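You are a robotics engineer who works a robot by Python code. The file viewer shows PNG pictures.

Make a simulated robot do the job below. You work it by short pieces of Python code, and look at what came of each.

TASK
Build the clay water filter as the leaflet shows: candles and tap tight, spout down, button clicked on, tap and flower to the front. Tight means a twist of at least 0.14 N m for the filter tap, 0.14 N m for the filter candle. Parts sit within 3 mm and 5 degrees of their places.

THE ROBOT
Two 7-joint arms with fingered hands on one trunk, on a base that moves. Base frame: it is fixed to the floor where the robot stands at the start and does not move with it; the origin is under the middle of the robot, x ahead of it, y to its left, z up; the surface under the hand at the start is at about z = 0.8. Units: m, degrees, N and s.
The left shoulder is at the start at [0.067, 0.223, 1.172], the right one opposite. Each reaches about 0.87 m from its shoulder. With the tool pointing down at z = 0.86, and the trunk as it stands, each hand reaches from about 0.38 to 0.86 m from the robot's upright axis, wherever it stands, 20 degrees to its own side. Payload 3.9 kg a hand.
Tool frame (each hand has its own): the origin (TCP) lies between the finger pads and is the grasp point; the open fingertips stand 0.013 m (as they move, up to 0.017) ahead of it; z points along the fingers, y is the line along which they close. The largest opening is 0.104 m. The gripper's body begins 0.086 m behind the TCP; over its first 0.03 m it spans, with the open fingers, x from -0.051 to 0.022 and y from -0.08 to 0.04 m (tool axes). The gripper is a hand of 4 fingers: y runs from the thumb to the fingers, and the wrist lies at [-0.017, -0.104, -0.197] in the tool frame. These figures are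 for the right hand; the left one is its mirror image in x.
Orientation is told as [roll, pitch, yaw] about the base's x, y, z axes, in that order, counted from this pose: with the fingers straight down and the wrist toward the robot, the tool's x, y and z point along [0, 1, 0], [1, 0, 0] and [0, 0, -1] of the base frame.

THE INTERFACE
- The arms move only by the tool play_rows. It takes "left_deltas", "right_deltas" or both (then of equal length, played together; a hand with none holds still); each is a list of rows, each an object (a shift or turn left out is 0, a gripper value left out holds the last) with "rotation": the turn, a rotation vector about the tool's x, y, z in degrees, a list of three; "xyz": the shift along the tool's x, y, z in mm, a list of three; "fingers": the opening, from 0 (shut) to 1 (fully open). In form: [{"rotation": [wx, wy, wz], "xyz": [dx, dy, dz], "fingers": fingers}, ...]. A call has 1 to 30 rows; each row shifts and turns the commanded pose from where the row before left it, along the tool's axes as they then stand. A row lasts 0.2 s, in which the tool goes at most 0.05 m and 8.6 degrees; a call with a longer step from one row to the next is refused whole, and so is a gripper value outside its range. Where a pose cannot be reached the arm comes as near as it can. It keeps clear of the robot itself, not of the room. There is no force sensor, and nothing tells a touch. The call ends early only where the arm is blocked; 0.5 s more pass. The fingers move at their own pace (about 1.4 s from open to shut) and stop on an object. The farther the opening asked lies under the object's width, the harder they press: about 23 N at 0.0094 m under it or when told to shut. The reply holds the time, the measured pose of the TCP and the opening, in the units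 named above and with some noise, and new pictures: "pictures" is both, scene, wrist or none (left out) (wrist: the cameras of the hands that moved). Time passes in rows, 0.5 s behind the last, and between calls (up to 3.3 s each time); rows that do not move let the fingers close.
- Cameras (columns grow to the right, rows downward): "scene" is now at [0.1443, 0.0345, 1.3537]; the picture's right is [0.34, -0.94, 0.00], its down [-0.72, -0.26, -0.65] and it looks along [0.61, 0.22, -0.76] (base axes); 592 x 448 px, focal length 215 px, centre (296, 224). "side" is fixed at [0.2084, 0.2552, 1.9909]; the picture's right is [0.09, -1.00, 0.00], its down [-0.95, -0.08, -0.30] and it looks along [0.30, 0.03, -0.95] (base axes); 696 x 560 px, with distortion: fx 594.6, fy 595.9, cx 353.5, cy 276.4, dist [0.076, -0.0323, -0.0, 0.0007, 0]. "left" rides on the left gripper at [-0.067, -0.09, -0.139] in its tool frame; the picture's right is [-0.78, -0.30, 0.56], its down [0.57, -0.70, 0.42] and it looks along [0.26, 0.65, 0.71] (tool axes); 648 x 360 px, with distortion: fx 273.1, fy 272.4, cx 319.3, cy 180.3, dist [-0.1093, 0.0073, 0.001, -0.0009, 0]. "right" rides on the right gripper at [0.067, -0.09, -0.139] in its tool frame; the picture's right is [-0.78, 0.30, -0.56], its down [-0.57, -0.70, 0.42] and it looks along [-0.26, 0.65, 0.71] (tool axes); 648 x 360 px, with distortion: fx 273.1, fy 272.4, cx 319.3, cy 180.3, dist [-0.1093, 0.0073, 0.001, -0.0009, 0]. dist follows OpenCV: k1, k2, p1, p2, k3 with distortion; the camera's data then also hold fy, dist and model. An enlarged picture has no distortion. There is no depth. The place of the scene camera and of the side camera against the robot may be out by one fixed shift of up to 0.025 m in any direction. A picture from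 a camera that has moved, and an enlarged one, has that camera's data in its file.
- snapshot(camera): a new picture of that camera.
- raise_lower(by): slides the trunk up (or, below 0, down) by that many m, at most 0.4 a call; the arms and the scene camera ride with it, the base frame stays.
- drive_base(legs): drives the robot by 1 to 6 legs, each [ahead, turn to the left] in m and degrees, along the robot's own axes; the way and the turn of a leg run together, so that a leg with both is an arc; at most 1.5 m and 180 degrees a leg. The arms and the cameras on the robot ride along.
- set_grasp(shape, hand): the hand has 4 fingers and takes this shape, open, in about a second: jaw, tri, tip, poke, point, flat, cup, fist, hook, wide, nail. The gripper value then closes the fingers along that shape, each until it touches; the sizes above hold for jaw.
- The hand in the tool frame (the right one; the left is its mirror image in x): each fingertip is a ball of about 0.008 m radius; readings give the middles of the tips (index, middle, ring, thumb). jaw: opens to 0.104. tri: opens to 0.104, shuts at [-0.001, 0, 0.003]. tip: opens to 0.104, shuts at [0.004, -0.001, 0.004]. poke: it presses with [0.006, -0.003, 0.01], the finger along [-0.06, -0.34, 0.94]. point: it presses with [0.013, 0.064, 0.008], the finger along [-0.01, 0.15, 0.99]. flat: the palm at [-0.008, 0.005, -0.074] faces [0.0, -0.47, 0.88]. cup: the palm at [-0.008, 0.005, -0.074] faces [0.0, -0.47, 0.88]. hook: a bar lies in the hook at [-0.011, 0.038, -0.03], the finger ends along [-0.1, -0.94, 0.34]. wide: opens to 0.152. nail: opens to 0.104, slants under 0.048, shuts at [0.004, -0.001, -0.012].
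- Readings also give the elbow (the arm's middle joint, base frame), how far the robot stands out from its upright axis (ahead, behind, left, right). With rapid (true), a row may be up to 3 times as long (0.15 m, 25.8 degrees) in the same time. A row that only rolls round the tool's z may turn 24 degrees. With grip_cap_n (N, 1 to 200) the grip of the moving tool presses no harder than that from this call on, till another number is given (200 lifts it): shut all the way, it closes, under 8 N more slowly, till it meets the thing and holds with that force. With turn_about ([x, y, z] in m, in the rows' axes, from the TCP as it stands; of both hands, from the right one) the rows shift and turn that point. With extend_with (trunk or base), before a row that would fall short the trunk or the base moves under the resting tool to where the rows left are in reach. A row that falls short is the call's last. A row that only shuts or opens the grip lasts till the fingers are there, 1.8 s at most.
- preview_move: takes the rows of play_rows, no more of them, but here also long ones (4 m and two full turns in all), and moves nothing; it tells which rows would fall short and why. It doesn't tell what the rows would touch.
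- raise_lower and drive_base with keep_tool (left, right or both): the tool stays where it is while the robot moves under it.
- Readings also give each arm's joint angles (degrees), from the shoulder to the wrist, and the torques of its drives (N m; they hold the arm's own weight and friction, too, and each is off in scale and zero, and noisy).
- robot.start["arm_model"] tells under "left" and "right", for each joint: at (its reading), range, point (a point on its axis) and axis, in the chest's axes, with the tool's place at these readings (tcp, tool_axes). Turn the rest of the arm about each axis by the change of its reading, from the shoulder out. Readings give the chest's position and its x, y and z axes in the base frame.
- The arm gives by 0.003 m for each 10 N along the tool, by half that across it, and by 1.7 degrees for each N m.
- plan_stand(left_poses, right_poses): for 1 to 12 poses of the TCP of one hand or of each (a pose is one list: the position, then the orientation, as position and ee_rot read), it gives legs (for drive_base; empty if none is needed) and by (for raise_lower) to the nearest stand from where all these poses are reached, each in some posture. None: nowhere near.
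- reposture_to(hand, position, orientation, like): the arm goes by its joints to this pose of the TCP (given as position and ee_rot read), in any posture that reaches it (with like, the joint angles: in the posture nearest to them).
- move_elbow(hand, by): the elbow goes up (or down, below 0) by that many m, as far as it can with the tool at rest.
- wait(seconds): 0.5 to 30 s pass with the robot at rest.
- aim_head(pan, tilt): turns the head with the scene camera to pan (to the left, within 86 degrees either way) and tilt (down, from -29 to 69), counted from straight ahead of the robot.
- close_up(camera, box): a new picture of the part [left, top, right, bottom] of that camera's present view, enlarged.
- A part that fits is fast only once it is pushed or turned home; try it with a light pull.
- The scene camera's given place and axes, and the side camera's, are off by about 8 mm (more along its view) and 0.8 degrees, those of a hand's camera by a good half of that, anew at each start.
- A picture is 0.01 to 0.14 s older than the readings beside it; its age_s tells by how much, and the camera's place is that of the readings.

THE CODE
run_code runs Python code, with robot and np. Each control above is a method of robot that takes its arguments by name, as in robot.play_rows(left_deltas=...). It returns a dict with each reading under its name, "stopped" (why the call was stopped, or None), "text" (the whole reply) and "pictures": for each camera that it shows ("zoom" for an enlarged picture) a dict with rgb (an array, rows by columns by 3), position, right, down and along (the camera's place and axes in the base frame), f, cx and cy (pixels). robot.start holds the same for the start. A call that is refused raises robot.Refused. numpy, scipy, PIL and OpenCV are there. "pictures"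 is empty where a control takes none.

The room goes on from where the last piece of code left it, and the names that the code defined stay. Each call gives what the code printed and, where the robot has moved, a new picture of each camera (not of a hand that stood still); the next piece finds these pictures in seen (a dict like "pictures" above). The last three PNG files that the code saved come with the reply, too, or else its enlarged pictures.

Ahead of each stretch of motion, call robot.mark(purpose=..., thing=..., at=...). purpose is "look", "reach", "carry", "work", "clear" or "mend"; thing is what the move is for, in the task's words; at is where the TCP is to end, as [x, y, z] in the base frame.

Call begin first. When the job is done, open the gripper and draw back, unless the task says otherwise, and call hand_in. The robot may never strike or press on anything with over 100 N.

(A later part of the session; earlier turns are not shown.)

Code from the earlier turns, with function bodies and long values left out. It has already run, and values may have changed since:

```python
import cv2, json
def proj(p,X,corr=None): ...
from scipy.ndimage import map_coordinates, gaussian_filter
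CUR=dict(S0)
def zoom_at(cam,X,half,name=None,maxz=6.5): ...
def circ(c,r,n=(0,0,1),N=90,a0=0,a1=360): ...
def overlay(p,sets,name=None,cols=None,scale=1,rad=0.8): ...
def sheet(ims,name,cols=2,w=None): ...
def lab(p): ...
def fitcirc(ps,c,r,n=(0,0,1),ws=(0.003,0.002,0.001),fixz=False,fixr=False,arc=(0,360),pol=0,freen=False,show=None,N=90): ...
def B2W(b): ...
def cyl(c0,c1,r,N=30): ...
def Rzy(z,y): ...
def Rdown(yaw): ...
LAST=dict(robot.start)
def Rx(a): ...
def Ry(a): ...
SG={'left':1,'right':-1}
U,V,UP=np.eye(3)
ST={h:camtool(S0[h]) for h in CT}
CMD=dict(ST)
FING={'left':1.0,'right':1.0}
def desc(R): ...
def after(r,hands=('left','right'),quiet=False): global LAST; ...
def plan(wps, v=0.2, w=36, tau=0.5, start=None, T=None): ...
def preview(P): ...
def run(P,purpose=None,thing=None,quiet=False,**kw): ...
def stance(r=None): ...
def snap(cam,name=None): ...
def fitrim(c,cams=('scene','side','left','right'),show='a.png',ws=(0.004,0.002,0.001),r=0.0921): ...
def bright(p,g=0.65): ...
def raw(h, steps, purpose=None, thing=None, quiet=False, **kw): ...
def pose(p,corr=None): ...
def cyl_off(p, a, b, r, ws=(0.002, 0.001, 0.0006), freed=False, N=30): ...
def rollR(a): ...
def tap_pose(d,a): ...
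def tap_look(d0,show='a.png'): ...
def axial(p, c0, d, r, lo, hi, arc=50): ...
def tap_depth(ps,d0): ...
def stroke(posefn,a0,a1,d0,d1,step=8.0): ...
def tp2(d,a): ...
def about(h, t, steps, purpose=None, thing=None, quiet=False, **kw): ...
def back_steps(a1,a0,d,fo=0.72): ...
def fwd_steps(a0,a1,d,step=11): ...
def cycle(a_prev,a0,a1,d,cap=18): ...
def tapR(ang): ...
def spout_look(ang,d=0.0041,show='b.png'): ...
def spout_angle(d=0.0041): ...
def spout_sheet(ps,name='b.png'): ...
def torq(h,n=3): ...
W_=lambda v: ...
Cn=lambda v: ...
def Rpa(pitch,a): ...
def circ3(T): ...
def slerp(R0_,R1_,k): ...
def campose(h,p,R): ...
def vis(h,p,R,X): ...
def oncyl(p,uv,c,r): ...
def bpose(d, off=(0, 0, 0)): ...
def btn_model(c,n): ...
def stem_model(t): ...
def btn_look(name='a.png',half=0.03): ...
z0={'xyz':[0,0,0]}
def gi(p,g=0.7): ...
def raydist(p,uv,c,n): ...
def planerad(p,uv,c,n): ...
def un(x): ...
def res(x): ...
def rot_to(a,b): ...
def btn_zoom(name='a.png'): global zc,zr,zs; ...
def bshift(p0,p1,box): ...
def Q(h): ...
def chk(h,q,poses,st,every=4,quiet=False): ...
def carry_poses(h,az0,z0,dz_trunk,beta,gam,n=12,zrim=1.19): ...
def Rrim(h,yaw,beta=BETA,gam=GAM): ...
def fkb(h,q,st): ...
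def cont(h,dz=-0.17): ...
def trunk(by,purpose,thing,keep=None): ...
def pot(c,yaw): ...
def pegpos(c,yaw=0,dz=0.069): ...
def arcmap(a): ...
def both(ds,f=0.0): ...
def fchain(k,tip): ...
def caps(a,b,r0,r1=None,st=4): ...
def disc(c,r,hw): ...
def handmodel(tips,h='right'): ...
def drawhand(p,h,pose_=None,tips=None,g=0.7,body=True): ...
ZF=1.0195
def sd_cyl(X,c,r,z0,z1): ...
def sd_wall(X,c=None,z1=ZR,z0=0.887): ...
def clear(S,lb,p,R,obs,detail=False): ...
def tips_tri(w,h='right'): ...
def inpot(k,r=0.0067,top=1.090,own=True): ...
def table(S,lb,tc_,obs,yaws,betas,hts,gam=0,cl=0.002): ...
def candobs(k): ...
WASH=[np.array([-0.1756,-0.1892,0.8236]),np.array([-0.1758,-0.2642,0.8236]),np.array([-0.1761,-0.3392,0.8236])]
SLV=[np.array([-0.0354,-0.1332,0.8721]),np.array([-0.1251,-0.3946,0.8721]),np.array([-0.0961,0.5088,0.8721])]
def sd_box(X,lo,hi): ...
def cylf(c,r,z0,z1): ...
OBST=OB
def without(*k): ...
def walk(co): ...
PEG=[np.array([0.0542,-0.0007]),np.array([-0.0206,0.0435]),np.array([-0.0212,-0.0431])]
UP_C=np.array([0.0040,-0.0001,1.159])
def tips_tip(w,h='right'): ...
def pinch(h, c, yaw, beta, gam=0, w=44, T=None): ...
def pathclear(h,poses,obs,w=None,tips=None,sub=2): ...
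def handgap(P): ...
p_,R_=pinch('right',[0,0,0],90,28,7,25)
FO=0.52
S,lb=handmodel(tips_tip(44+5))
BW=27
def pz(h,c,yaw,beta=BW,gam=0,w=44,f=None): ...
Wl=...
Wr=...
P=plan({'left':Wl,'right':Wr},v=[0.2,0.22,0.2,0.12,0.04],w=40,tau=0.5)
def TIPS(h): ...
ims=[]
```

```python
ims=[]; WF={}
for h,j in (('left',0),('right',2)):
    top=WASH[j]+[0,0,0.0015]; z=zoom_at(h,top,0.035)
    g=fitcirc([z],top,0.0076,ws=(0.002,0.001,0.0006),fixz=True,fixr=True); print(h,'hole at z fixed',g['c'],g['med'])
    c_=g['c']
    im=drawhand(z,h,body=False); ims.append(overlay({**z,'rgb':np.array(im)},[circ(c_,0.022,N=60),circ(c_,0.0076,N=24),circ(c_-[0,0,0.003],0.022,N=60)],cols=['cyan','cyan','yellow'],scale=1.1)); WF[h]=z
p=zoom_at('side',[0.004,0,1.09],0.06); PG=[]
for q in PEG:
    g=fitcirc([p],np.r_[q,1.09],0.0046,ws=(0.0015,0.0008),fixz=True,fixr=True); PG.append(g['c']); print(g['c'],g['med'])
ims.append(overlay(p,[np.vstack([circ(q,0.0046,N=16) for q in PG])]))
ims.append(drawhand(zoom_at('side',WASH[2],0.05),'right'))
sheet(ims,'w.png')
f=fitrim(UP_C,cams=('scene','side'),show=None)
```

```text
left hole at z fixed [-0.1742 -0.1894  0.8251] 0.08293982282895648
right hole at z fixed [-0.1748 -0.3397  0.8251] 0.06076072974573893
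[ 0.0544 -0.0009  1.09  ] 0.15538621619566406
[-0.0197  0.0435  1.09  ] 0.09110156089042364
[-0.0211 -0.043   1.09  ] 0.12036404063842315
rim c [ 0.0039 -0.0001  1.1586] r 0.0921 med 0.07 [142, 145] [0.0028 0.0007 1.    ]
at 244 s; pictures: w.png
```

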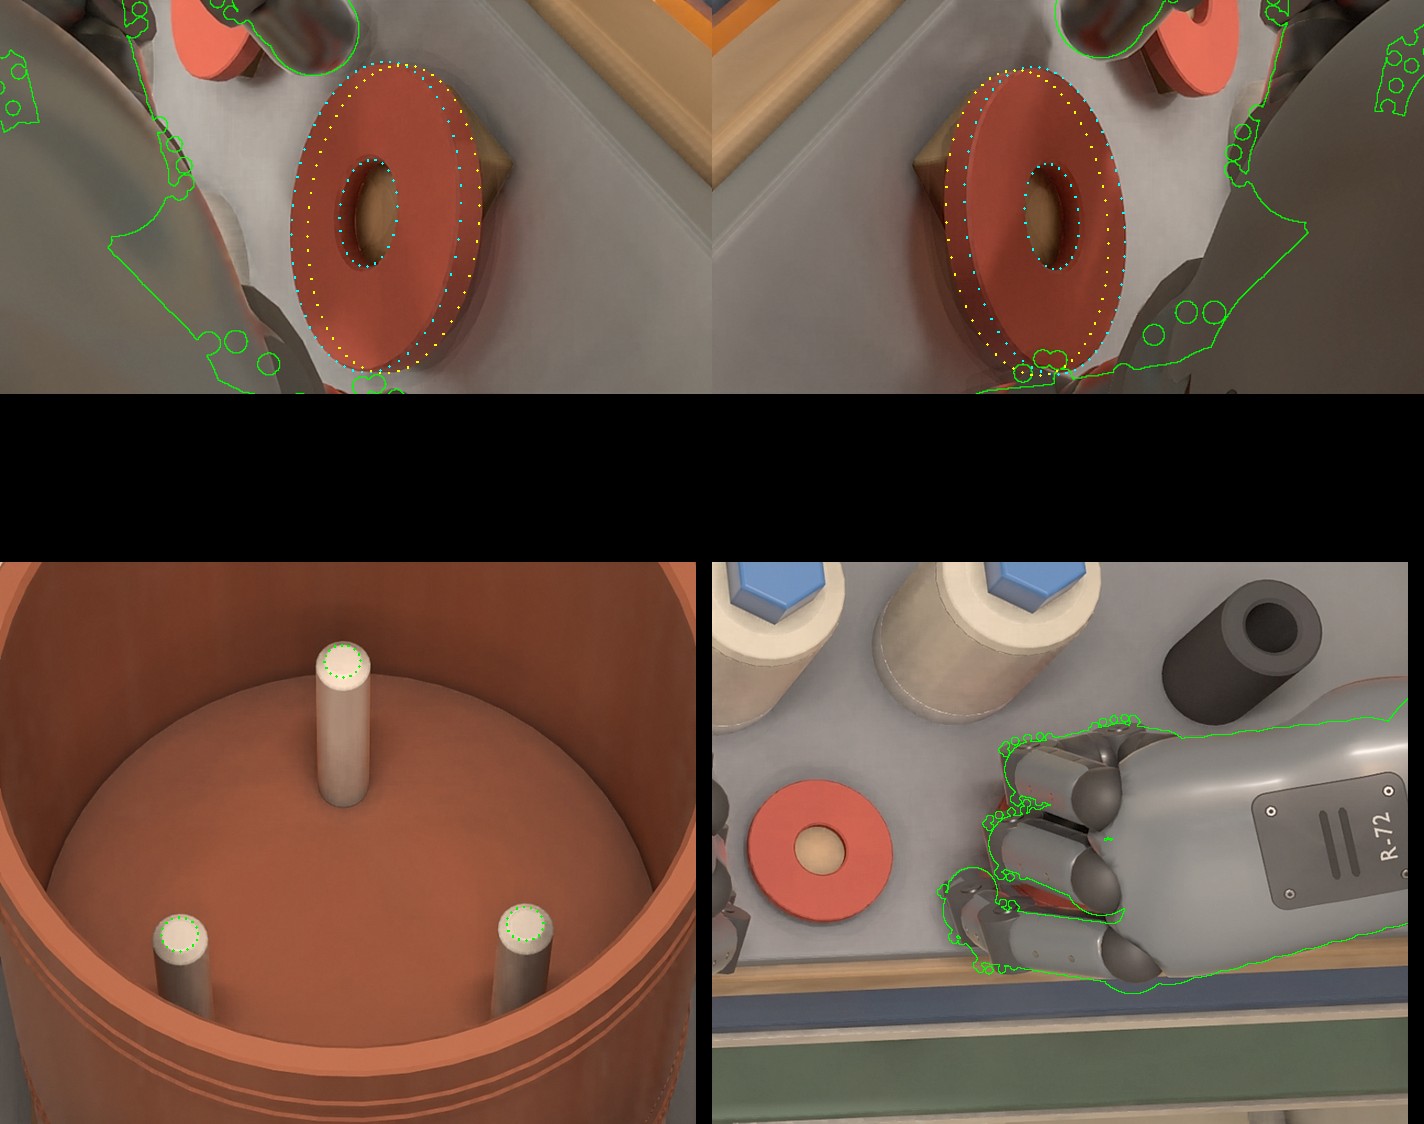

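```python
PEG=[q[:2].copy() for q in PG]
def mv2(dl,dr,ks,fl=None,fr=None):
    return {'left':[(CMD['left'][0]+np.array(dl)*0.001*k,CMD['left'][1],FING['left']) for k in ks],'right':[(CMD['right'][0]+np.array(dr)*0.001*k,CMD['right'][1],FING['right']) for k in ks]}
def close2(dl,dr,cap,thing,n=4):
    robot.mark(purpose='reach',thing=thing,at=[float(x) for x in B2W(CMD['right'][0]+np.array(dr)*0.001)])
    args={}
    for h,d in (('left',dl),('right',dr)):
        if d is None: continue
        t=CMD[h][1].T@np.array(d,float); args[h+'_deltas']=[{'xyz':[float(x) for x in t*k]} for k in (0.45,0.4,0.15)]+[{'fingers':0.0}]+[z0]*n
        CMD[h]=(CMD[h][0]+np.array(d)*0.001,CMD[h][1]); FING[h]=0.0
    r=robot.play_rows(**args,grip_cap_n=cap); after(r,[k[:-7] for k in args])
    for k in args: h=k[:-7]; print(TIPS(h).round(1).tolist(), (ST[h][0]+TIPS(h)[[0,3]]@ST[h][1].T/1000).round(4).tolist())
    return r
z0={'xyz':[0,0,0]}
r=close2((-1.0,-0.8,-3.6),(0.8,0.3,-3.8),6,'washer')
ims=[]
for h,j in (('left',0),('right',2)):
    top=WASH[j]+[0,0,0.0015]; z=zoom_at(h,top,0.04); ims.append(bright(z,0.7))
for h,j in (('left',2),('right',0)):
    top=WASH[j]+[0,0,0.0015]; z=zoom_at(h,top,0.04); ims.append(bright(z,0.7))
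sheet(ims,'w.png')
```

```text
t 246.8 stopped None chest z 1.4664
   left joints allow a turn about the tool's z of [10.0, -10.0]
   right joints allow a turn about the tool's z of [360.0, -320.0]
  left [-0.1733 -0.1907  0.8292] z [ 0.41  -0.196 -0.891] y [-0.263 -0.961  0.09 ] open 0.0332 | err mm [ 0.8 -0.5  1.4] deg [ 0.11 -0.07  0.03]
     q [33.7, -0.4, -89.8, 50.4, 51.6, -6.4, -48.8] elbow [-0.354  0.175  1.224] tau [9.91, -4.29, 3.04, 4.89, -0.38, 0.74, 0.15]
  right [-0.1748 -0.3379  0.8281] z [ 0.4    0.213 -0.892] y [-0.297  0.95   0.094] open 0.0357 | err mm [-2.   0.7  0.5] deg [0.05 0.15 0.01]
     q [15.6, 48.8, -47.0, 54.7, 128.2, -57.0, -154.4] elbow [-0.422 -0.423  1.275] tau [10.59, 8.78, 4.83, 2.04, 0.17, -0.68, 0.11]
[[-9.4, 22.4, 5.2], [10.5, -2.5, -55.1], [30.7, -4.7, -62.9], [0.3, -28.5, 2.3]] [[-0.1852, -0.2114, 0.8224], [-0.1646, -0.1638, 0.8247]]
[[9.3, 21.7, 3.8], [-11.6, -3.0, -51.8], [-30.2, -6.3, -59.5], [-0.9, -30.1, 3.1]] [[-0.1877, -0.3186, 0.8226], [-0.1638, -0.3657, 0.8229]]
at 247 s; pictures: scene, right, left, side, w.png
```

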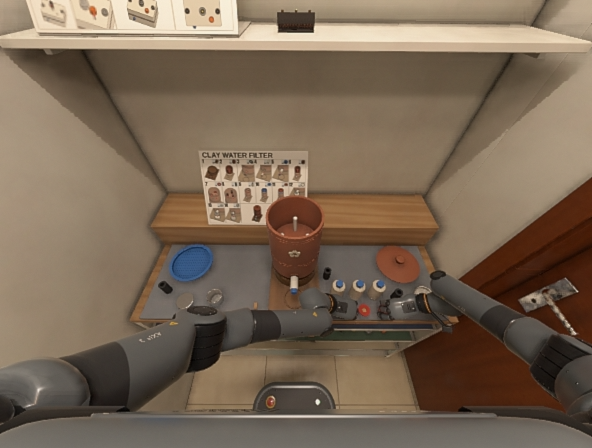

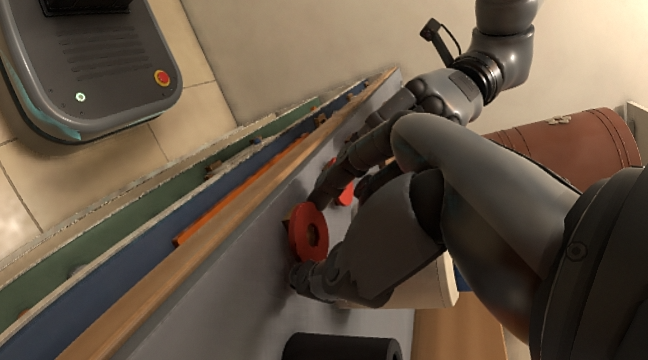

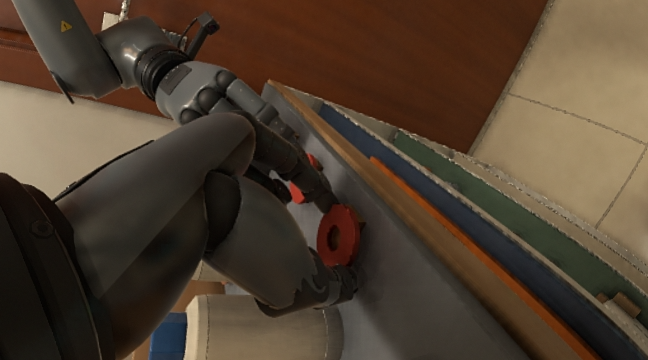

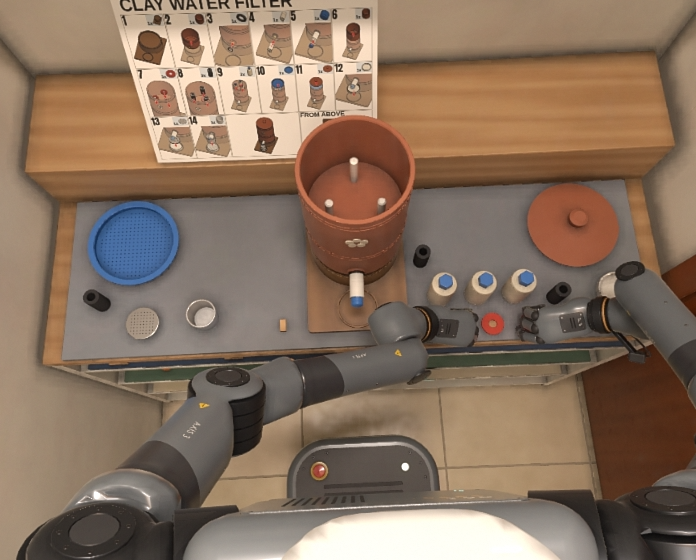

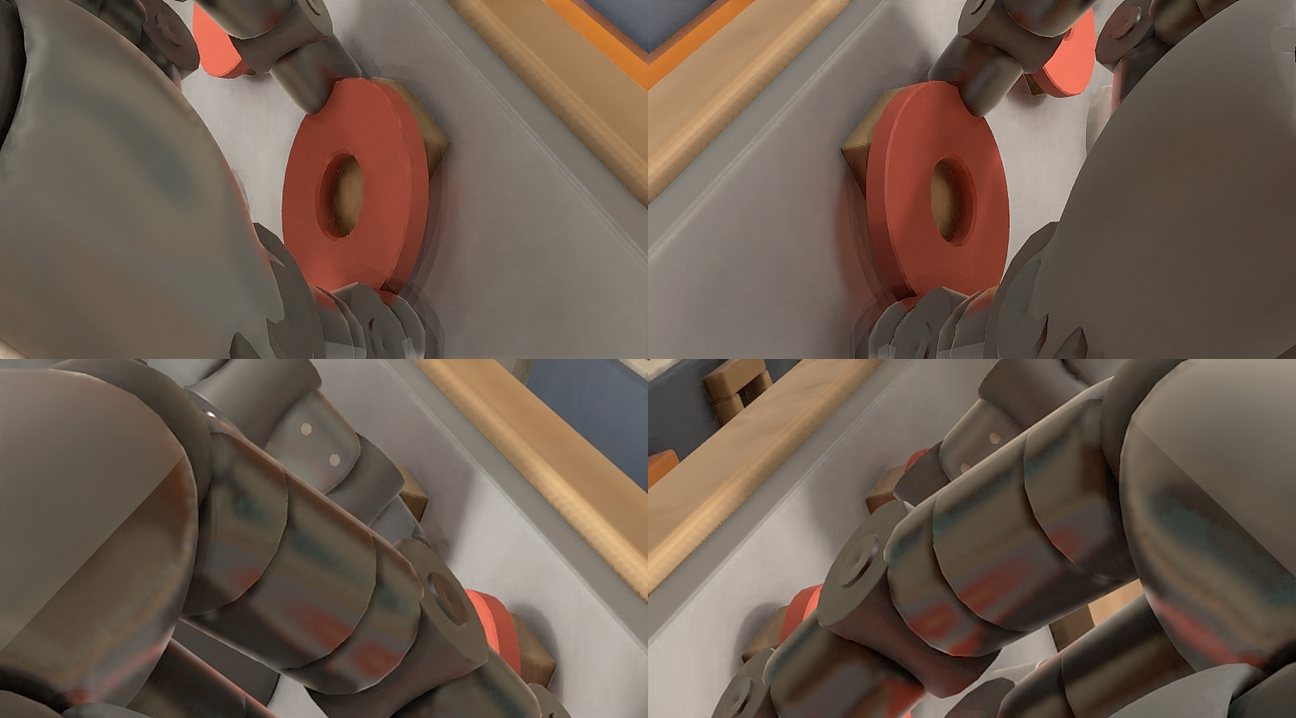

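```python
HELD={}
def fit_washer(h,c,n,fixz=False,show=None):
    z=zoom_at(h,c,0.035)
    g=fitcirc([z],c,0.0076,n,ws=(0.003,0.0015,0.0007),fixz=True,fixr=True); return g,z
ims=[]
for h,j in (('left',0),('right',2)):
    T=TIPS(h)[[0,3]].mean(0)/1000; c0=ST[h][0]+ST[h][1]@T; c0[2]=0.8251
    g,z=fit_washer(h,c0,[0,0,1]); c_=g['c']; HELD[h]=(ST[h][1].T@(c_-ST[h][0]),ST[h][1].T@UP); print(h,c_,HELD[h],g['med'])
    ims.append(overlay(bright(z,0.7),[circ(c_,0.022,N=60),circ(c_,0.0076,N=24),circ(c_-[0,0,0.004],0.022,N=60)],cols=['cyan','cyan','yellow']))
sheet(ims,'w.png')
def hp(h,c,yaw,beta=BW,gam=0,f=0.0,w=44):
    R=pinch(h,[0,0,0],yaw,beta,gam,w)[1]; return np.array(c)-R@HELD[h][0],R,f
Wl=[hp('left',WASH[0]+[0,0,0.03],-113),hp('left',(-0.19,-0.17,0.95),-105),hp('left',(-0.19,-0.06,1.14),-60),hp('left',(-0.11,0.02,1.205),-10),hp('left',(-0.03,0.04,1.195),17),hp('left',np.r_[PEG[1],1.15],17),hp('left',np.r_[PEG[1],1.104],17)]
Wr=[hp('right',WASH[2]+[0,0,0.03],115),hp('right',(-0.17,-0.34,0.92),115),hp('right',(-0.13,-0.33,1.02),112),hp('right',(-0.08,-0.31,1.1),108),hp('right',(-0.04,-0.285,1.15),105),hp('right',(-0.025,-0.272,1.17),104),hp('right',(-0.02,-0.265,1.178),103)]
P=plan({'left':Wl,'right':Wr},v=[0.07,0.2,0.22,0.2,0.15,0.12,0.07],w=40,tau=0.5); print(len(P['left']),preview(P),handgap(P))
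for h,j in (('left',0),('right',2)):
    print(pathclear(h,P[h],without('w%d'%j,'mat'),tips=TIPS(h))); chk(h,Q(h),P[h],stance(),every=6)
```

```text
left [-0.1741 -0.188   0.8251] (array([-0.003 , -0.0027,  0.0028]), array([ 0.4457,  0.0898, -0.8907])) 0.08470510826920644
right [-0.1752 -0.3404  0.8251] (array([ 0.0023, -0.0025,  0.0019]), array([-0.4429,  0.0936, -0.8917])) 0.05433338504088574
28 every row is in reach (78, 2)
(np.float64(6.9), 'wall', 'rPIP', 26)
   l 0 [ 34.   1. -89.  52.  51.  -7. -49.] e 0.0000 elbow [-0.36  0.18  1.22]
   l 6 [  9.  13. -65.  98.   6. -41. -27.] e 0.0000 elbow [-0.46  0.26  1.18]
   l 12 [ -6.   0. -58. 120. -35. -77.  -0.] e 0.0000 elbow [-0.53  0.2   1.18]
   l 18 [ 12. -17. -39.  98. -54. -98.  24.] e 0.0000 elbow [-0.44  0.11  1.21]
   l 24 [ 27. -17. -28.  70. -49. -98.  48.] e 0.0000 elbow [-0.38  0.11  1.23]
   l 27 [ 27. -15. -30.  68. -47. -97.  52.] e 0.0000 elbow [-0.38  0.12  1.23]
left worst err 0.0000 margin 3.23
(np.float64(19.7), 'c2', 'rPIP', 0)
   r 0 [  15.   49.  -46.   56.  126.  -57. -153.] e 0.0000 elbow [-0.43 -0.43  1.27]
   r 6 [   6.   66.  -36.   87.  123.  -53. -134.] e 0.0000 elbow [-0.47 -0.48  1.34]
   r 12 [   6.   74.  -28.  100.  121.  -53. -118.] e 0.0000 elbow [-0.47 -0.5   1.37]
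   r 18 [  12.   75.  -24.  104.  116.  -53. -101.] e 0.0000 elbow [-0.45 -0.5   1.39]
   r 24 [ 22.  72. -25. 106. 109. -55. -86.] e 0.0000 elbow [-0.42 -0.49  1.39]
   r 27 [ 22.  71. -25. 106. 108. -55. -84.] e 0.0000 elbow [-0.42 -0.49  1.39]
right worst err 0.0000 margin 19.01
at 247 s; pictures: scene, side, w.png
```

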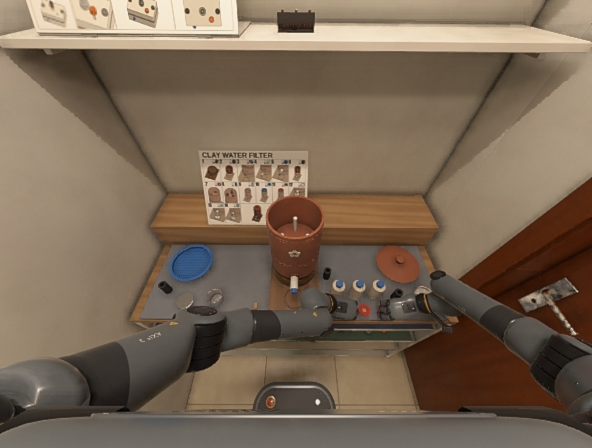

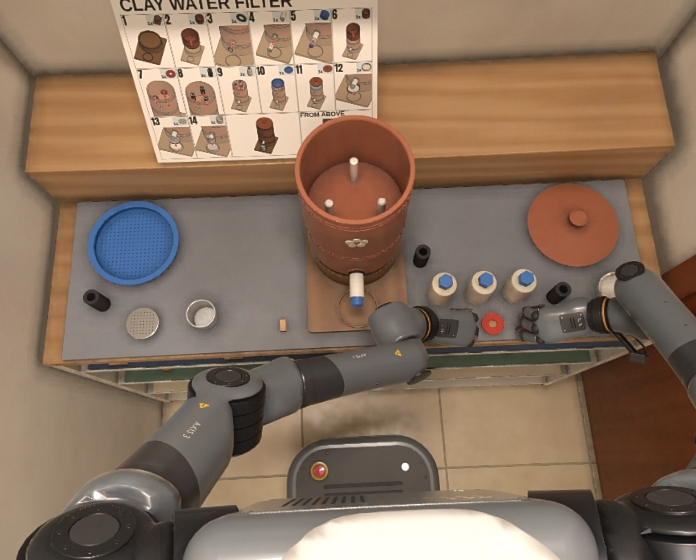

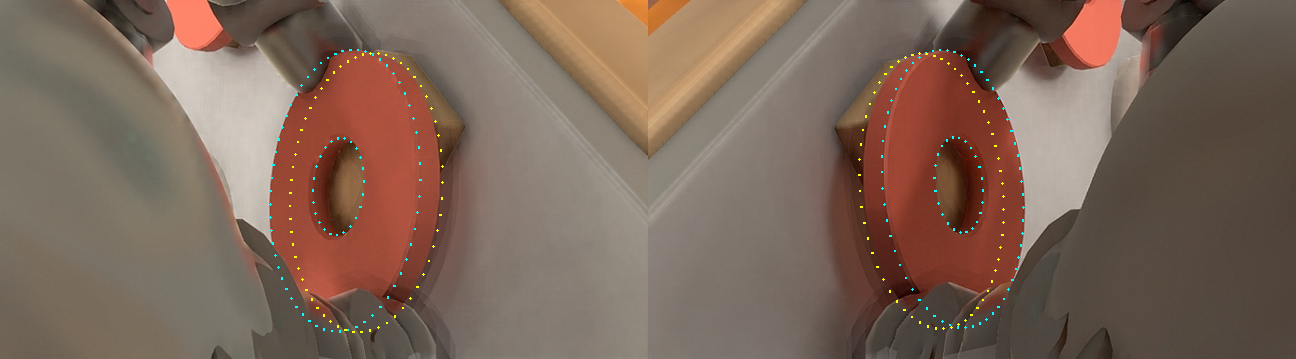

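```python
r=run(P,'carry','washer')
def look_in(h,k,half=0.035,name='w.png',extra=None):
    CUR['side']=snap('side'); pp,R=ST[h]; c_=pp+R@HELD[h][0]; n_=R@HELD[h][1]; top=np.r_[PEG[k],1.09]
    z=zoom_at(h,(c_+top)/2,half); zs_=zoom_at('side',(c_+top)/2,0.06); zc_=zoom_at('scene',(c_+top)/2+[0,0,0.03],0.08)
    sets=[np.vstack([circ(c_,0.022,n_,60),circ(c_,0.0076,n_,24)]),np.vstack([circ(top,0.0046,N=20),circ(top-[0,0,0.002],0.0067,N=24),cyl(top-[0,0,0.07],top-[0,0,0.002],0.0067,20)])]
    sheet([overlay(bright(z,0.7),sets),bright(z,0.7),overlay(zs_,sets),overlay(zc_,sets)],name); return z
z=look_in('left',1)
```

```text
t 252.7 stopped None chest z 1.4668
   left joints allow a turn about the tool's z of [160.0, -30.0]
   right joints allow a turn about the tool's z of [30.0, -150.0]
  left [-0.0174  0.0451  1.1091] z [-0.115  0.44  -0.891] y [0.905 0.417 0.089] open 0.0329 | err mm [ 0.8 -0.7  1.1] deg [-0.02  0.17  0.1 ]
     q [34.3, -1.6, -46.7, 72.0, -24.2, -106.1, 62.3] elbow [-0.336  0.176  1.235] tau [13.14, -3.33, 2.22, 7.51, -1.13, -0.09, 0.2]
  right [-0.019  -0.2633  1.181 ] z [ 0.434  0.125 -0.892] y [-0.091  0.991  0.095] open 0.0356 | err mm [ 0.  -0.6  0.1] deg [ 0.13  0.21 -0.12]
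     q [37.8, 82.7, -46.6, 105.7, 123.9, -44.8, -91.7] elbow [-0.403 -0.494  1.452] tau [13.94, 8.23, 8.67, 1.47, -0.3, 0.19, 0.1]
at 253 s; pictures: scene, right, left, side, w.png
```

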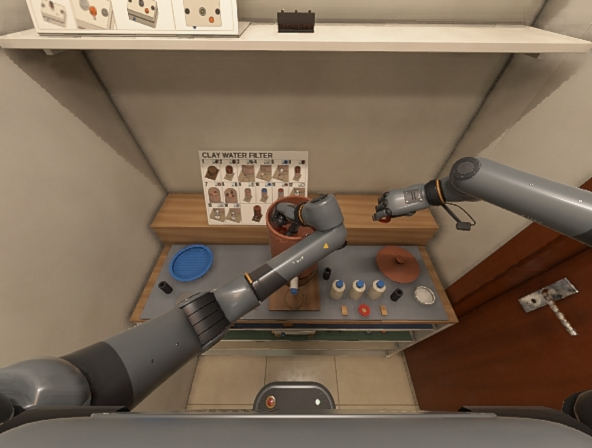

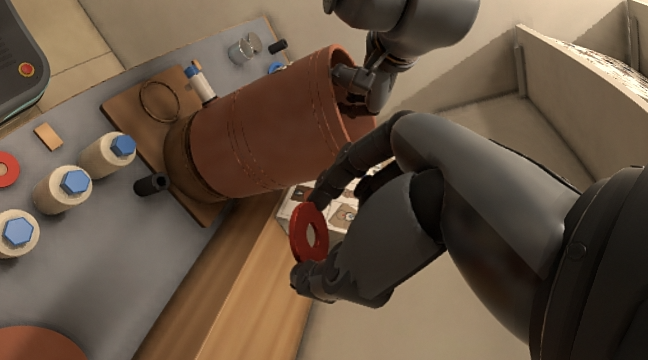

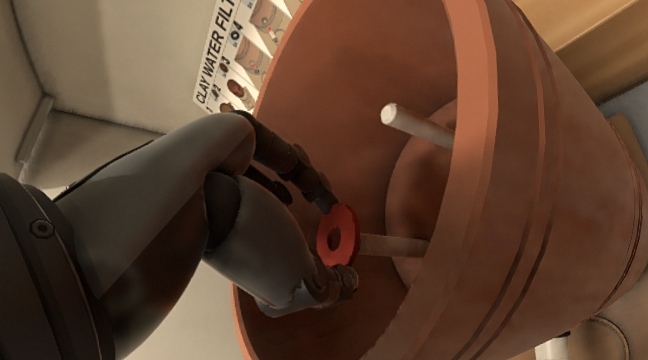

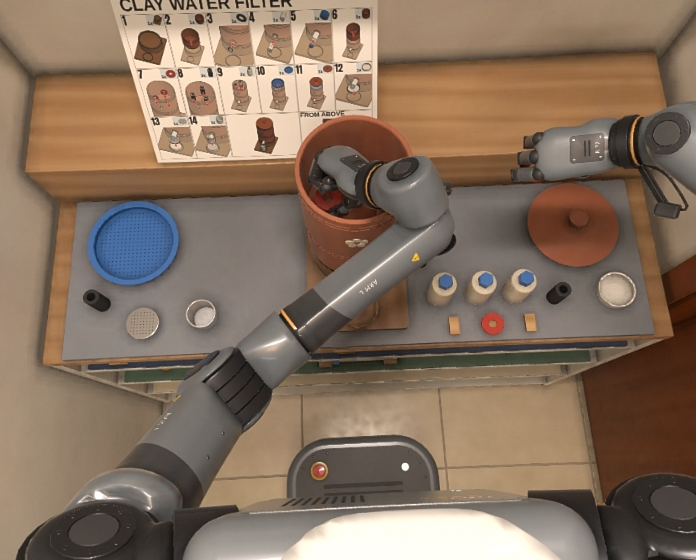

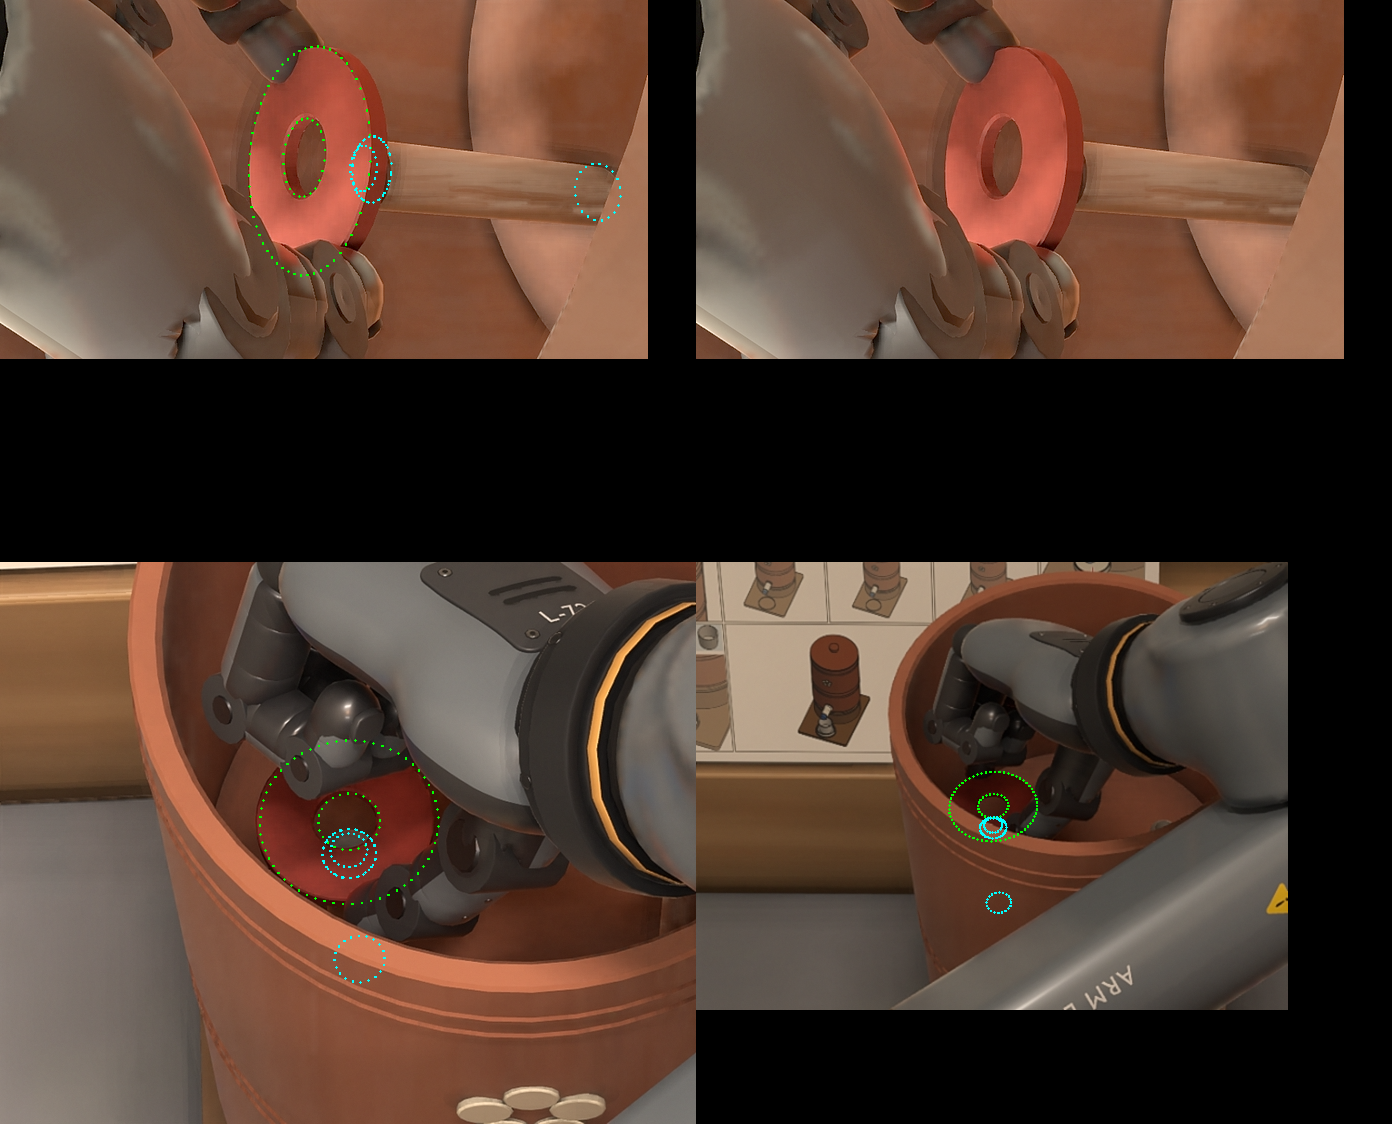

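```python
def peg_lateral(z,k,z0=1.05,z1=1.078):
    # sideways offset of the peg in this picture against its model
    R,t=pose(z); d=np.r_[PEG[k]-t[:2],0]; d/=np.linalg.norm(d); s=np.cross(UP,d); L=lab(z); offs=np.arange(-0.011,0.0111,0.0001); prof=[]
    for o in offs:
        uv=proj(z,np.c_[np.tile(PEG[k]+o*s[:2],(25,1)),np.linspace(z0,z1,25)]); prof.append(np.array([cv2.remap(L[...,c_].astype(np.float32),uv[None,:,0].astype(np.float32),uv[None,:,1].astype(np.float32),cv2.INTER_LINEAR)[0] for c_ in range(3)]))
    prof=np.array(prof); g=np.linalg.norm(np.gradient(prof,axis=0)*np.array([1,2,2])[None,:,None],axis=1); g=gaussian_filter(np.median(g,1),1.5)
    best=max(((g[i]+g[j],i,j) for i in range(len(offs)) for j in range(i+126,min(i+146,len(offs)))))
    o=(offs[best[1]]+offs[best[2]])/2; print('peg side offset mm %.2f width %.1f'%(o*1000,(offs[best[2]]-offs[best[1]])*1000),'dir',s.round(2)); return o,s
def washer_meas(h,k,side=True):
    pp,R=ST[h]; c_=pp+R@HELD[h][0]; n_=R@HELD[h][1]; z=zoom_at(h,c_-[0,0,0.015],0.035)
    o,s=peg_lateral(z,k)
    g=fitcirc([z],c_,0.0076,n_,ws=(0.002,0.001,0.0006),fixz=True,fixr=True); eh=g['c'][:2]-(PEG[k]+o*s[:2]); print('hand cam: washer',g['c'],'minus peg mm',(eh*1000).round(2),'side comp %.2f'%(eh@s[:2]*1000),g['med'])
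    ims=[overlay(bright(z,0.7),[circ(g['c'],0.0076,n_,24),circ(g['c'],0.022,n_,60),np.vstack([circ(np.r_[PEG[k]+o*s[:2],zz],0.0067,N=24) for zz in (1.088,1.05)])])]
    if side:
        zz=zoom_at('side',c_,0.03); g2=fitcirc([zz],c_,0.0076,n_,ws=(0.0015,0.001,0.0006),fixz=True,fixr=True); es=g2['c'][:2]-PEG[k]; print('side cam: washer',g2['c'],'minus peg mm',(es*1000).round(2),'side comp %.2f'%(es@s[:2]*1000),g2['med'])
        ims.append(overlay(bright(zz,0.6),[circ(g2['c'],0.0076,n_,24),circ(g2['c'],0.022,n_,60),circ(np.r_[PEG[k],1.09],0.0046,N=20)]))
    sheet(ims,'w.png')
washer_meas('left',1)
```

```text
peg side offset mm 0.95 width 14.3 dir [-0.97  0.22  0.  ]
hand cam: washer [-0.0186  0.0424  1.1051] minus peg mm [ 2.05 -1.38] side comp -2.31 0.06186286434680971
side cam: washer [-0.0182  0.0437  1.1051] minus peg mm [1.57 0.19] side comp -1.49 0.1026139432131167
at 253 s; pictures: w.png
```

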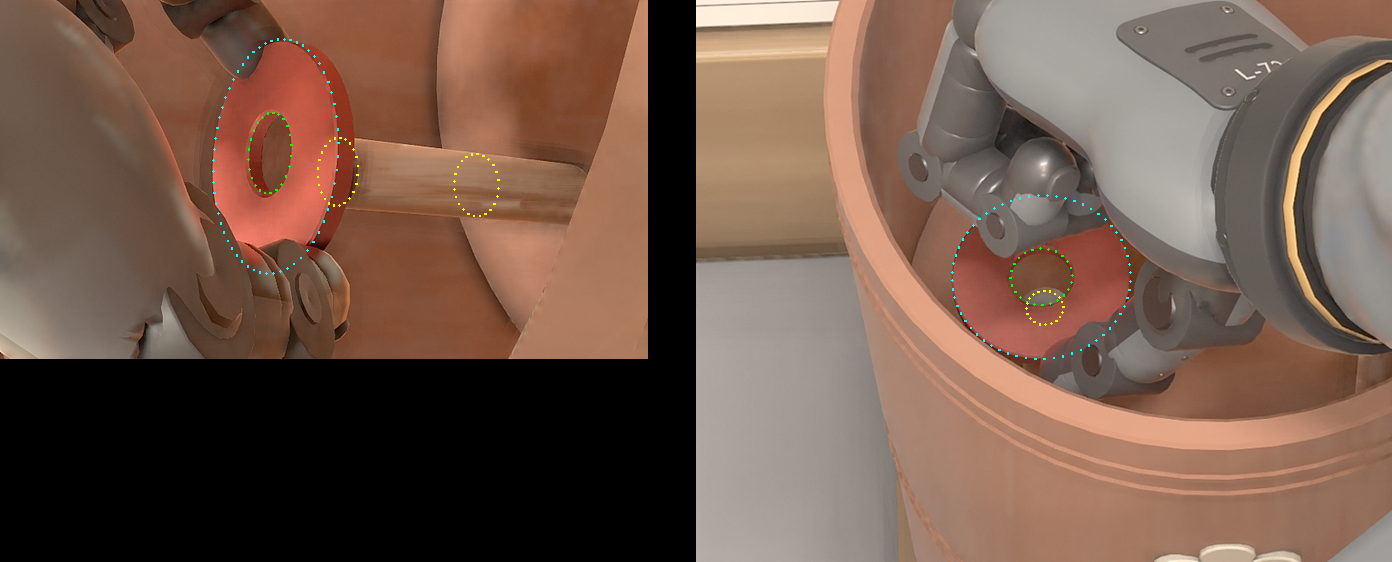

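```python
def descend(h,dxy,dz_list,purpose,thing,**kw):
    p0=CMD[h][0]; st_=[(p0+np.r_[np.array(dxy)*min(1,(i+1)/2),-dz]*0.001,None,None) for i,dz in enumerate(dz_list)]
    print('clearance',pathclear(h,[(q[0],CMD[h][1]) for q in st_],{'wall':sd_wall},tips=TIPS(h)))
    return raw(h,st_,purpose,thing,**kw)
r=descend('left',(-1.8,-0.1),[1,3,6,9,12,15,19,24,29,32],'carry','washer')
z=look_in('left',1)
sheet([drawhand(zoom_at('right',ST['left'][0]+[0,-0.05,0.08],0.1),'left'),drawhand(zoom_at('side',ST['left'][0]+[0,-0.05,0.08],0.09),'left')],'h.png')
```

```text
Traceback (most recent call last):
  File "code137", line 5, in <module>
    r=descend('left',(-1.8,-0.1),[1,3,6,9,12,15,19,24,29,32],'carry','washer')
  File "code137", line 3, in descend
    print('clearance',pathclear(h,[(q[0],CMD[h][1]) for q in st_],{'wall':sd_wall},tips=TIPS(h)))
                      ~~~~~~~~~^^^^^^^^^^^^^^^^^^^^^^^^^^^^^^^^^^^^^^^^^^^^^^^^^^^^^^^^^^^^^^^^^
  File "code129", line 14, in pathclear
    ww=w if w is not None else max(0,(q[2]*0.104*1000+5)); S_,lb_=handmodel(tips_tip(ww,h) if tips is None else tips,h)
                                      ~^^^
IndexError: tuple index out of range
at 253 s; pictures: none, as the robot has not moved
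```

```python
def descend(h,dxy,dz_list,purpose,thing,**kw):
    p0=CMD[h][0]; st_=[(p0+np.r_[np.array(dxy)*min(1,(i+1)/2),-dz]*0.001,None,None) for i,dz in enumerate(dz_list)]
    c=pathclear(h,[(q[0],CMD[h][1],0) for q in st_],{'wall':sd_wall},tips=TIPS(h)); print('clearance',c); assert c[0]>1.5
    return raw(h,st_,purpose,thing,**kw)
r=descend('left',(-1.8,-0.1),[1,3,6,9,12,15,19,24,29,32],'carry','washer')
z=look_in('left',1)
sheet([drawhand(zoom_at('right',ST['left'][0]+[0,-0.05,0.08],0.1),'left'),drawhand(zoom_at('side',ST['left'][0]+[0,-0.05,0.08],0.09),'left')],'h.png')
```

```text
clearance (np.float64(6.8), 'wall', 'wrist', 9)
t 255.0 stopped None chest z 1.4668
   left joints allow a turn about the tool's z of [150.0, -20.0]
  left [-0.0194  0.0456  1.0771] z [-0.115  0.44  -0.891] y [0.904 0.417 0.089] open 0.0329 | err mm [ 0.6 -0.1  1. ] deg [-0.05  0.17  0.13]
     q [32.8, -2.1, -48.0, 68.1, -24.5, -102.4, 65.4] elbow [-0.343  0.173  1.231] tau [12.67, -2.77, 1.86, 7.47, -1.15, -0.12, 0.15]
   tips [[-9.4, 22.4, 5.2], [10.5, -3.2, -56.9], [29.7, -5.3, -64.3], [0.3, -28.5, 2.3]]
at 255 s; pictures: scene, left, side, w.png, h.png
```

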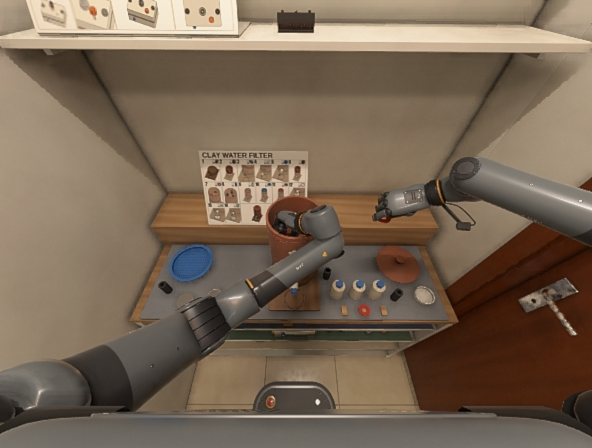

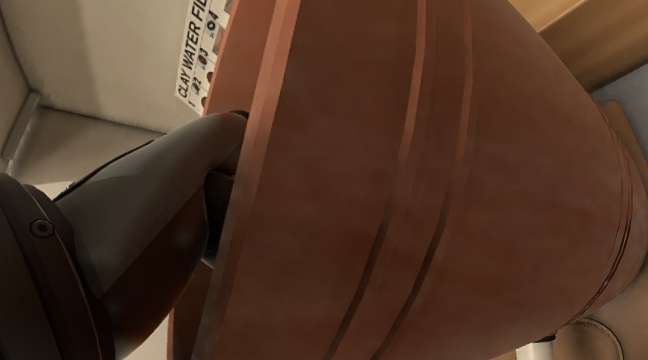

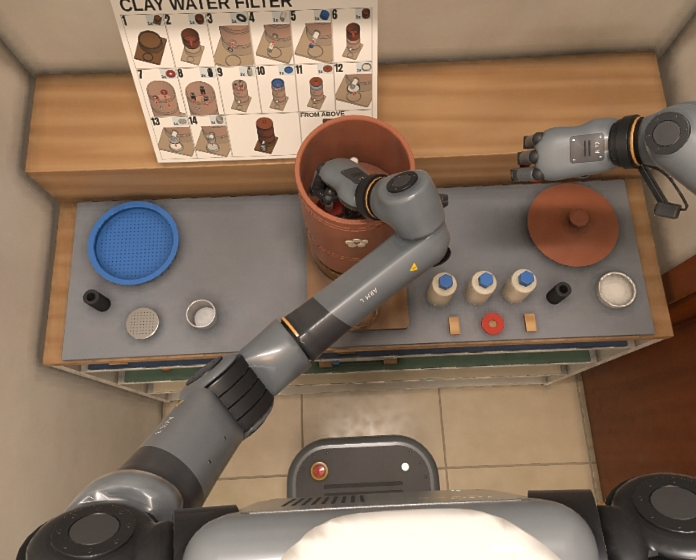

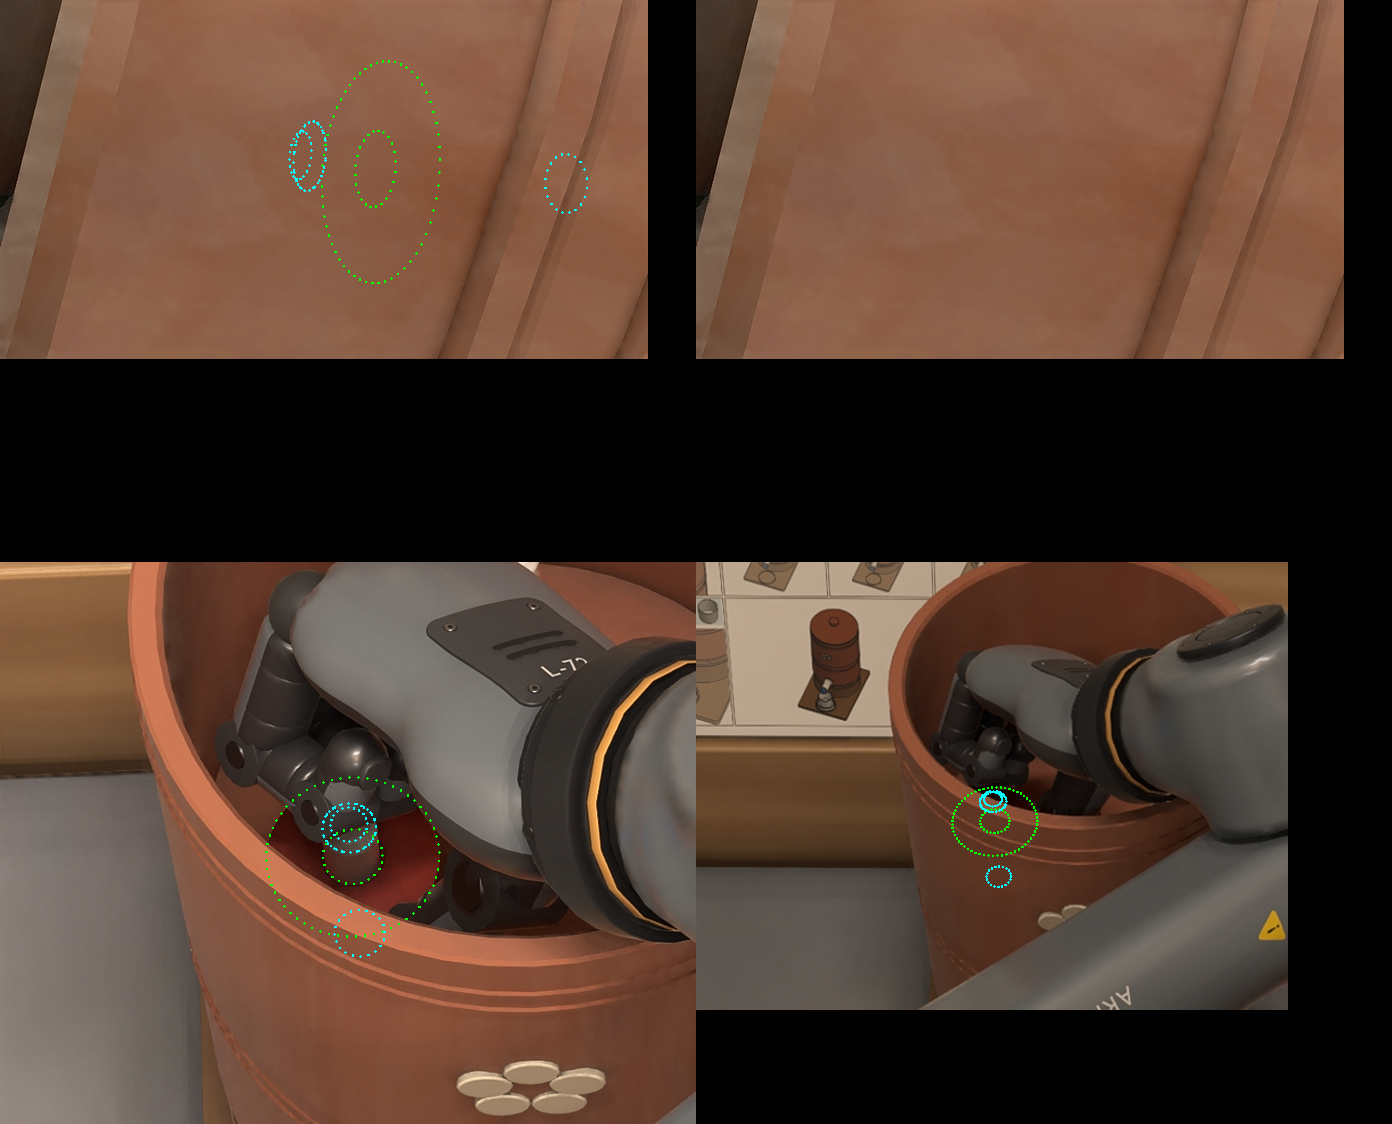

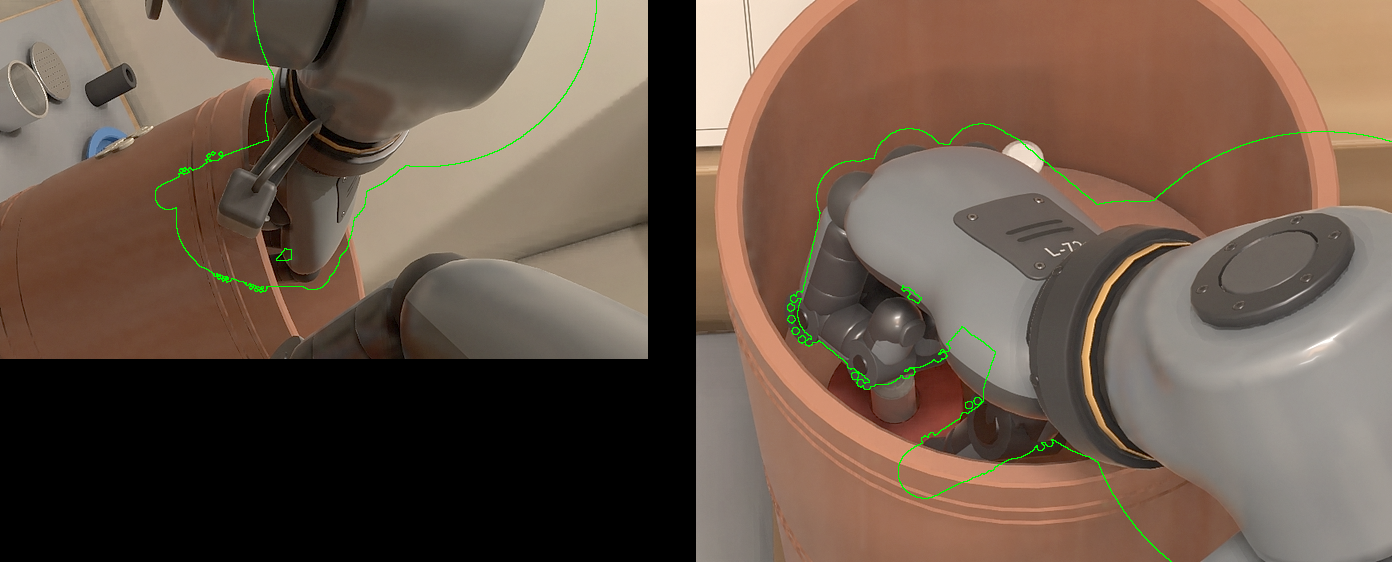

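```python
_hm=handmodel
def handmodel(tips,h='right'):
    S_,l_=_hm(tips,h); B=caps(np.array([12,-80,-152.]),np.array([62,-92,-142.]),8,8)/1000
    if h=='left': B[:,0]*=-1
    S_=np.vstack([S_,B]); l_=np.r_[l_,['bracket']*len(B)]
    S_[(l_=='cam'),3]=0.021
    return S_,l_
def tips_f(f,h):  # free fingers at opening f
    a=0.52*f*100; T=tips_tip(2*(a+7-5.6),h); T[3,1]=-(a+9.5); return T
def pathclear(h,poses,obs,tips=None,sub=2,start=None):
    best=(999,); prev=start or CMD[h]
    for i,q in enumerate(poses):
        S_,lb_=handmodel(tips if (tips is not None and (len(q)<3 or not q[2])) else tips_f(q[2],h),h)
        for k in np.linspace(0,1,sub+1)[1:]:
            c=clear(S_,lb_,prev[0]+(q[0]-prev[0])*k,slerp(prev[1],q[1],k),obs,True)
            if c[0]<best[0]: best=(float(c[0]),c[1],c[2],i)
        prev=q
    return best
sheet([drawhand(zoom_at('right',ST['left'][0]+[0,-0.05,0.08],0.07),'left'),drawhand(zoom_at('side',ST['left'][0]+[0,-0.1,0.08],0.09),'left')],'h.png')
pl,Rl=CMD['left']; FS=0.40
SG3=SLV[2]-[0,0,0.0065]
Wl=[(pl+[0,0,0.06],Rl,0.42),(pl+[0,0,0.125],Rl,0.42),pz('left',(-0.06,0.17,1.2),16,w=30,f=FS),pz('left',(-0.09,0.38,1.1),15,w=30,f=FS),pz('left',SG3+[0,-0.01,0.11],15,w=30,f=FS),pz('left',SG3+[0,0,0.035],15,w=30,f=FS),pz('left',SG3,15,w=30,f=FS)]
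Wr=[(CMD['right'][0],CMD['right'][1],0.0),hp('right',(-0.015,-0.26,1.185),103),hp('right',(0.01,-0.17,1.2),103),hp('right',(0.042,-0.03,1.205),103),hp('right',np.r_[PEG[0]-[0.002,0],1.18],103),hp('right',np.r_[PEG[0],1.13],103),hp('right',np.r_[PEG[0],1.104],103)]
FING['left']=0.42
PA=plan({'left':Wl,'right':Wr},v=[0.1,0.15,0.2,0.22,0.22,0.12,0.06],w=40,tau=0.5); FING['left']=0.0
P={'left':[(pl,Rl,0.42),(pl,Rl,0.42)]+PA['left'],'right':[(*CMD['right'],0.0)]*2+PA['right']}
print(len(P['left']),preview(P),handgap(P))
for k in ('w0','w2'): OBST.pop(k,None)
for h in P:
    print(pathclear(h,P[h],without('s2'),tips=TIPS(h))); chk(h,Q(h),P[h],stance(),every=8)
```

```text
29 every row is in reach (98, 7)
(5.7, 'wall', 'rPIP', 0)
   l 0 [  33.   -2.  -48.   68.  -25. -102.   65.] e 0.0000 elbow [-0.34  0.17  1.23]
   l 8 [  34.   -2.  -39.   85.  -30. -113.   49.] e 0.0053 elbow [-0.33  0.17  1.24]
   l 16 [ -2.  21. -16. 111. -27. -86.  35.] e 0.0000 elbow [-0.5   0.32  1.19]
   l 24 [ -2.  26. -11.  68. -30. -44.  53.] e 0.0000 elbow [-0.5   0.34  1.2 ]
   l 28 [  1.  24. -12.  57. -36. -39.  60.] e 0.0000 elbow [-0.48  0.33  1.2 ]
left worst err 0.0053 margin 1.72
(6.7, 'wall', 'rPIP', 27)
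   r 0 [ 38.  82. -46. 106. 123. -45. -91.] e 0.0000 elbow [-0.4  -0.5   1.45]
   r 8 [ 37.  79. -44. 107. 117. -46. -85.] e 0.0000 elbow [-0.39 -0.49  1.44]
   r 16 [ 56.  53. -58. 102.  87. -42. -52.] e 0.0000 elbow [-0.28 -0.4   1.4 ]
   r 24 [ 55.  41. -63.  90.  81. -37. -55.] e 0.0000 elbow [-0.27 -0.36  1.36]
   r 28 [ 53.  39. -64.  87.  81. -36. -58.] e 0.0000 elbow [-0.27 -0.35  1.35]
right worst err 0.0000 margin 36.13
at 255 s; pictures: scene, side, h.png
```

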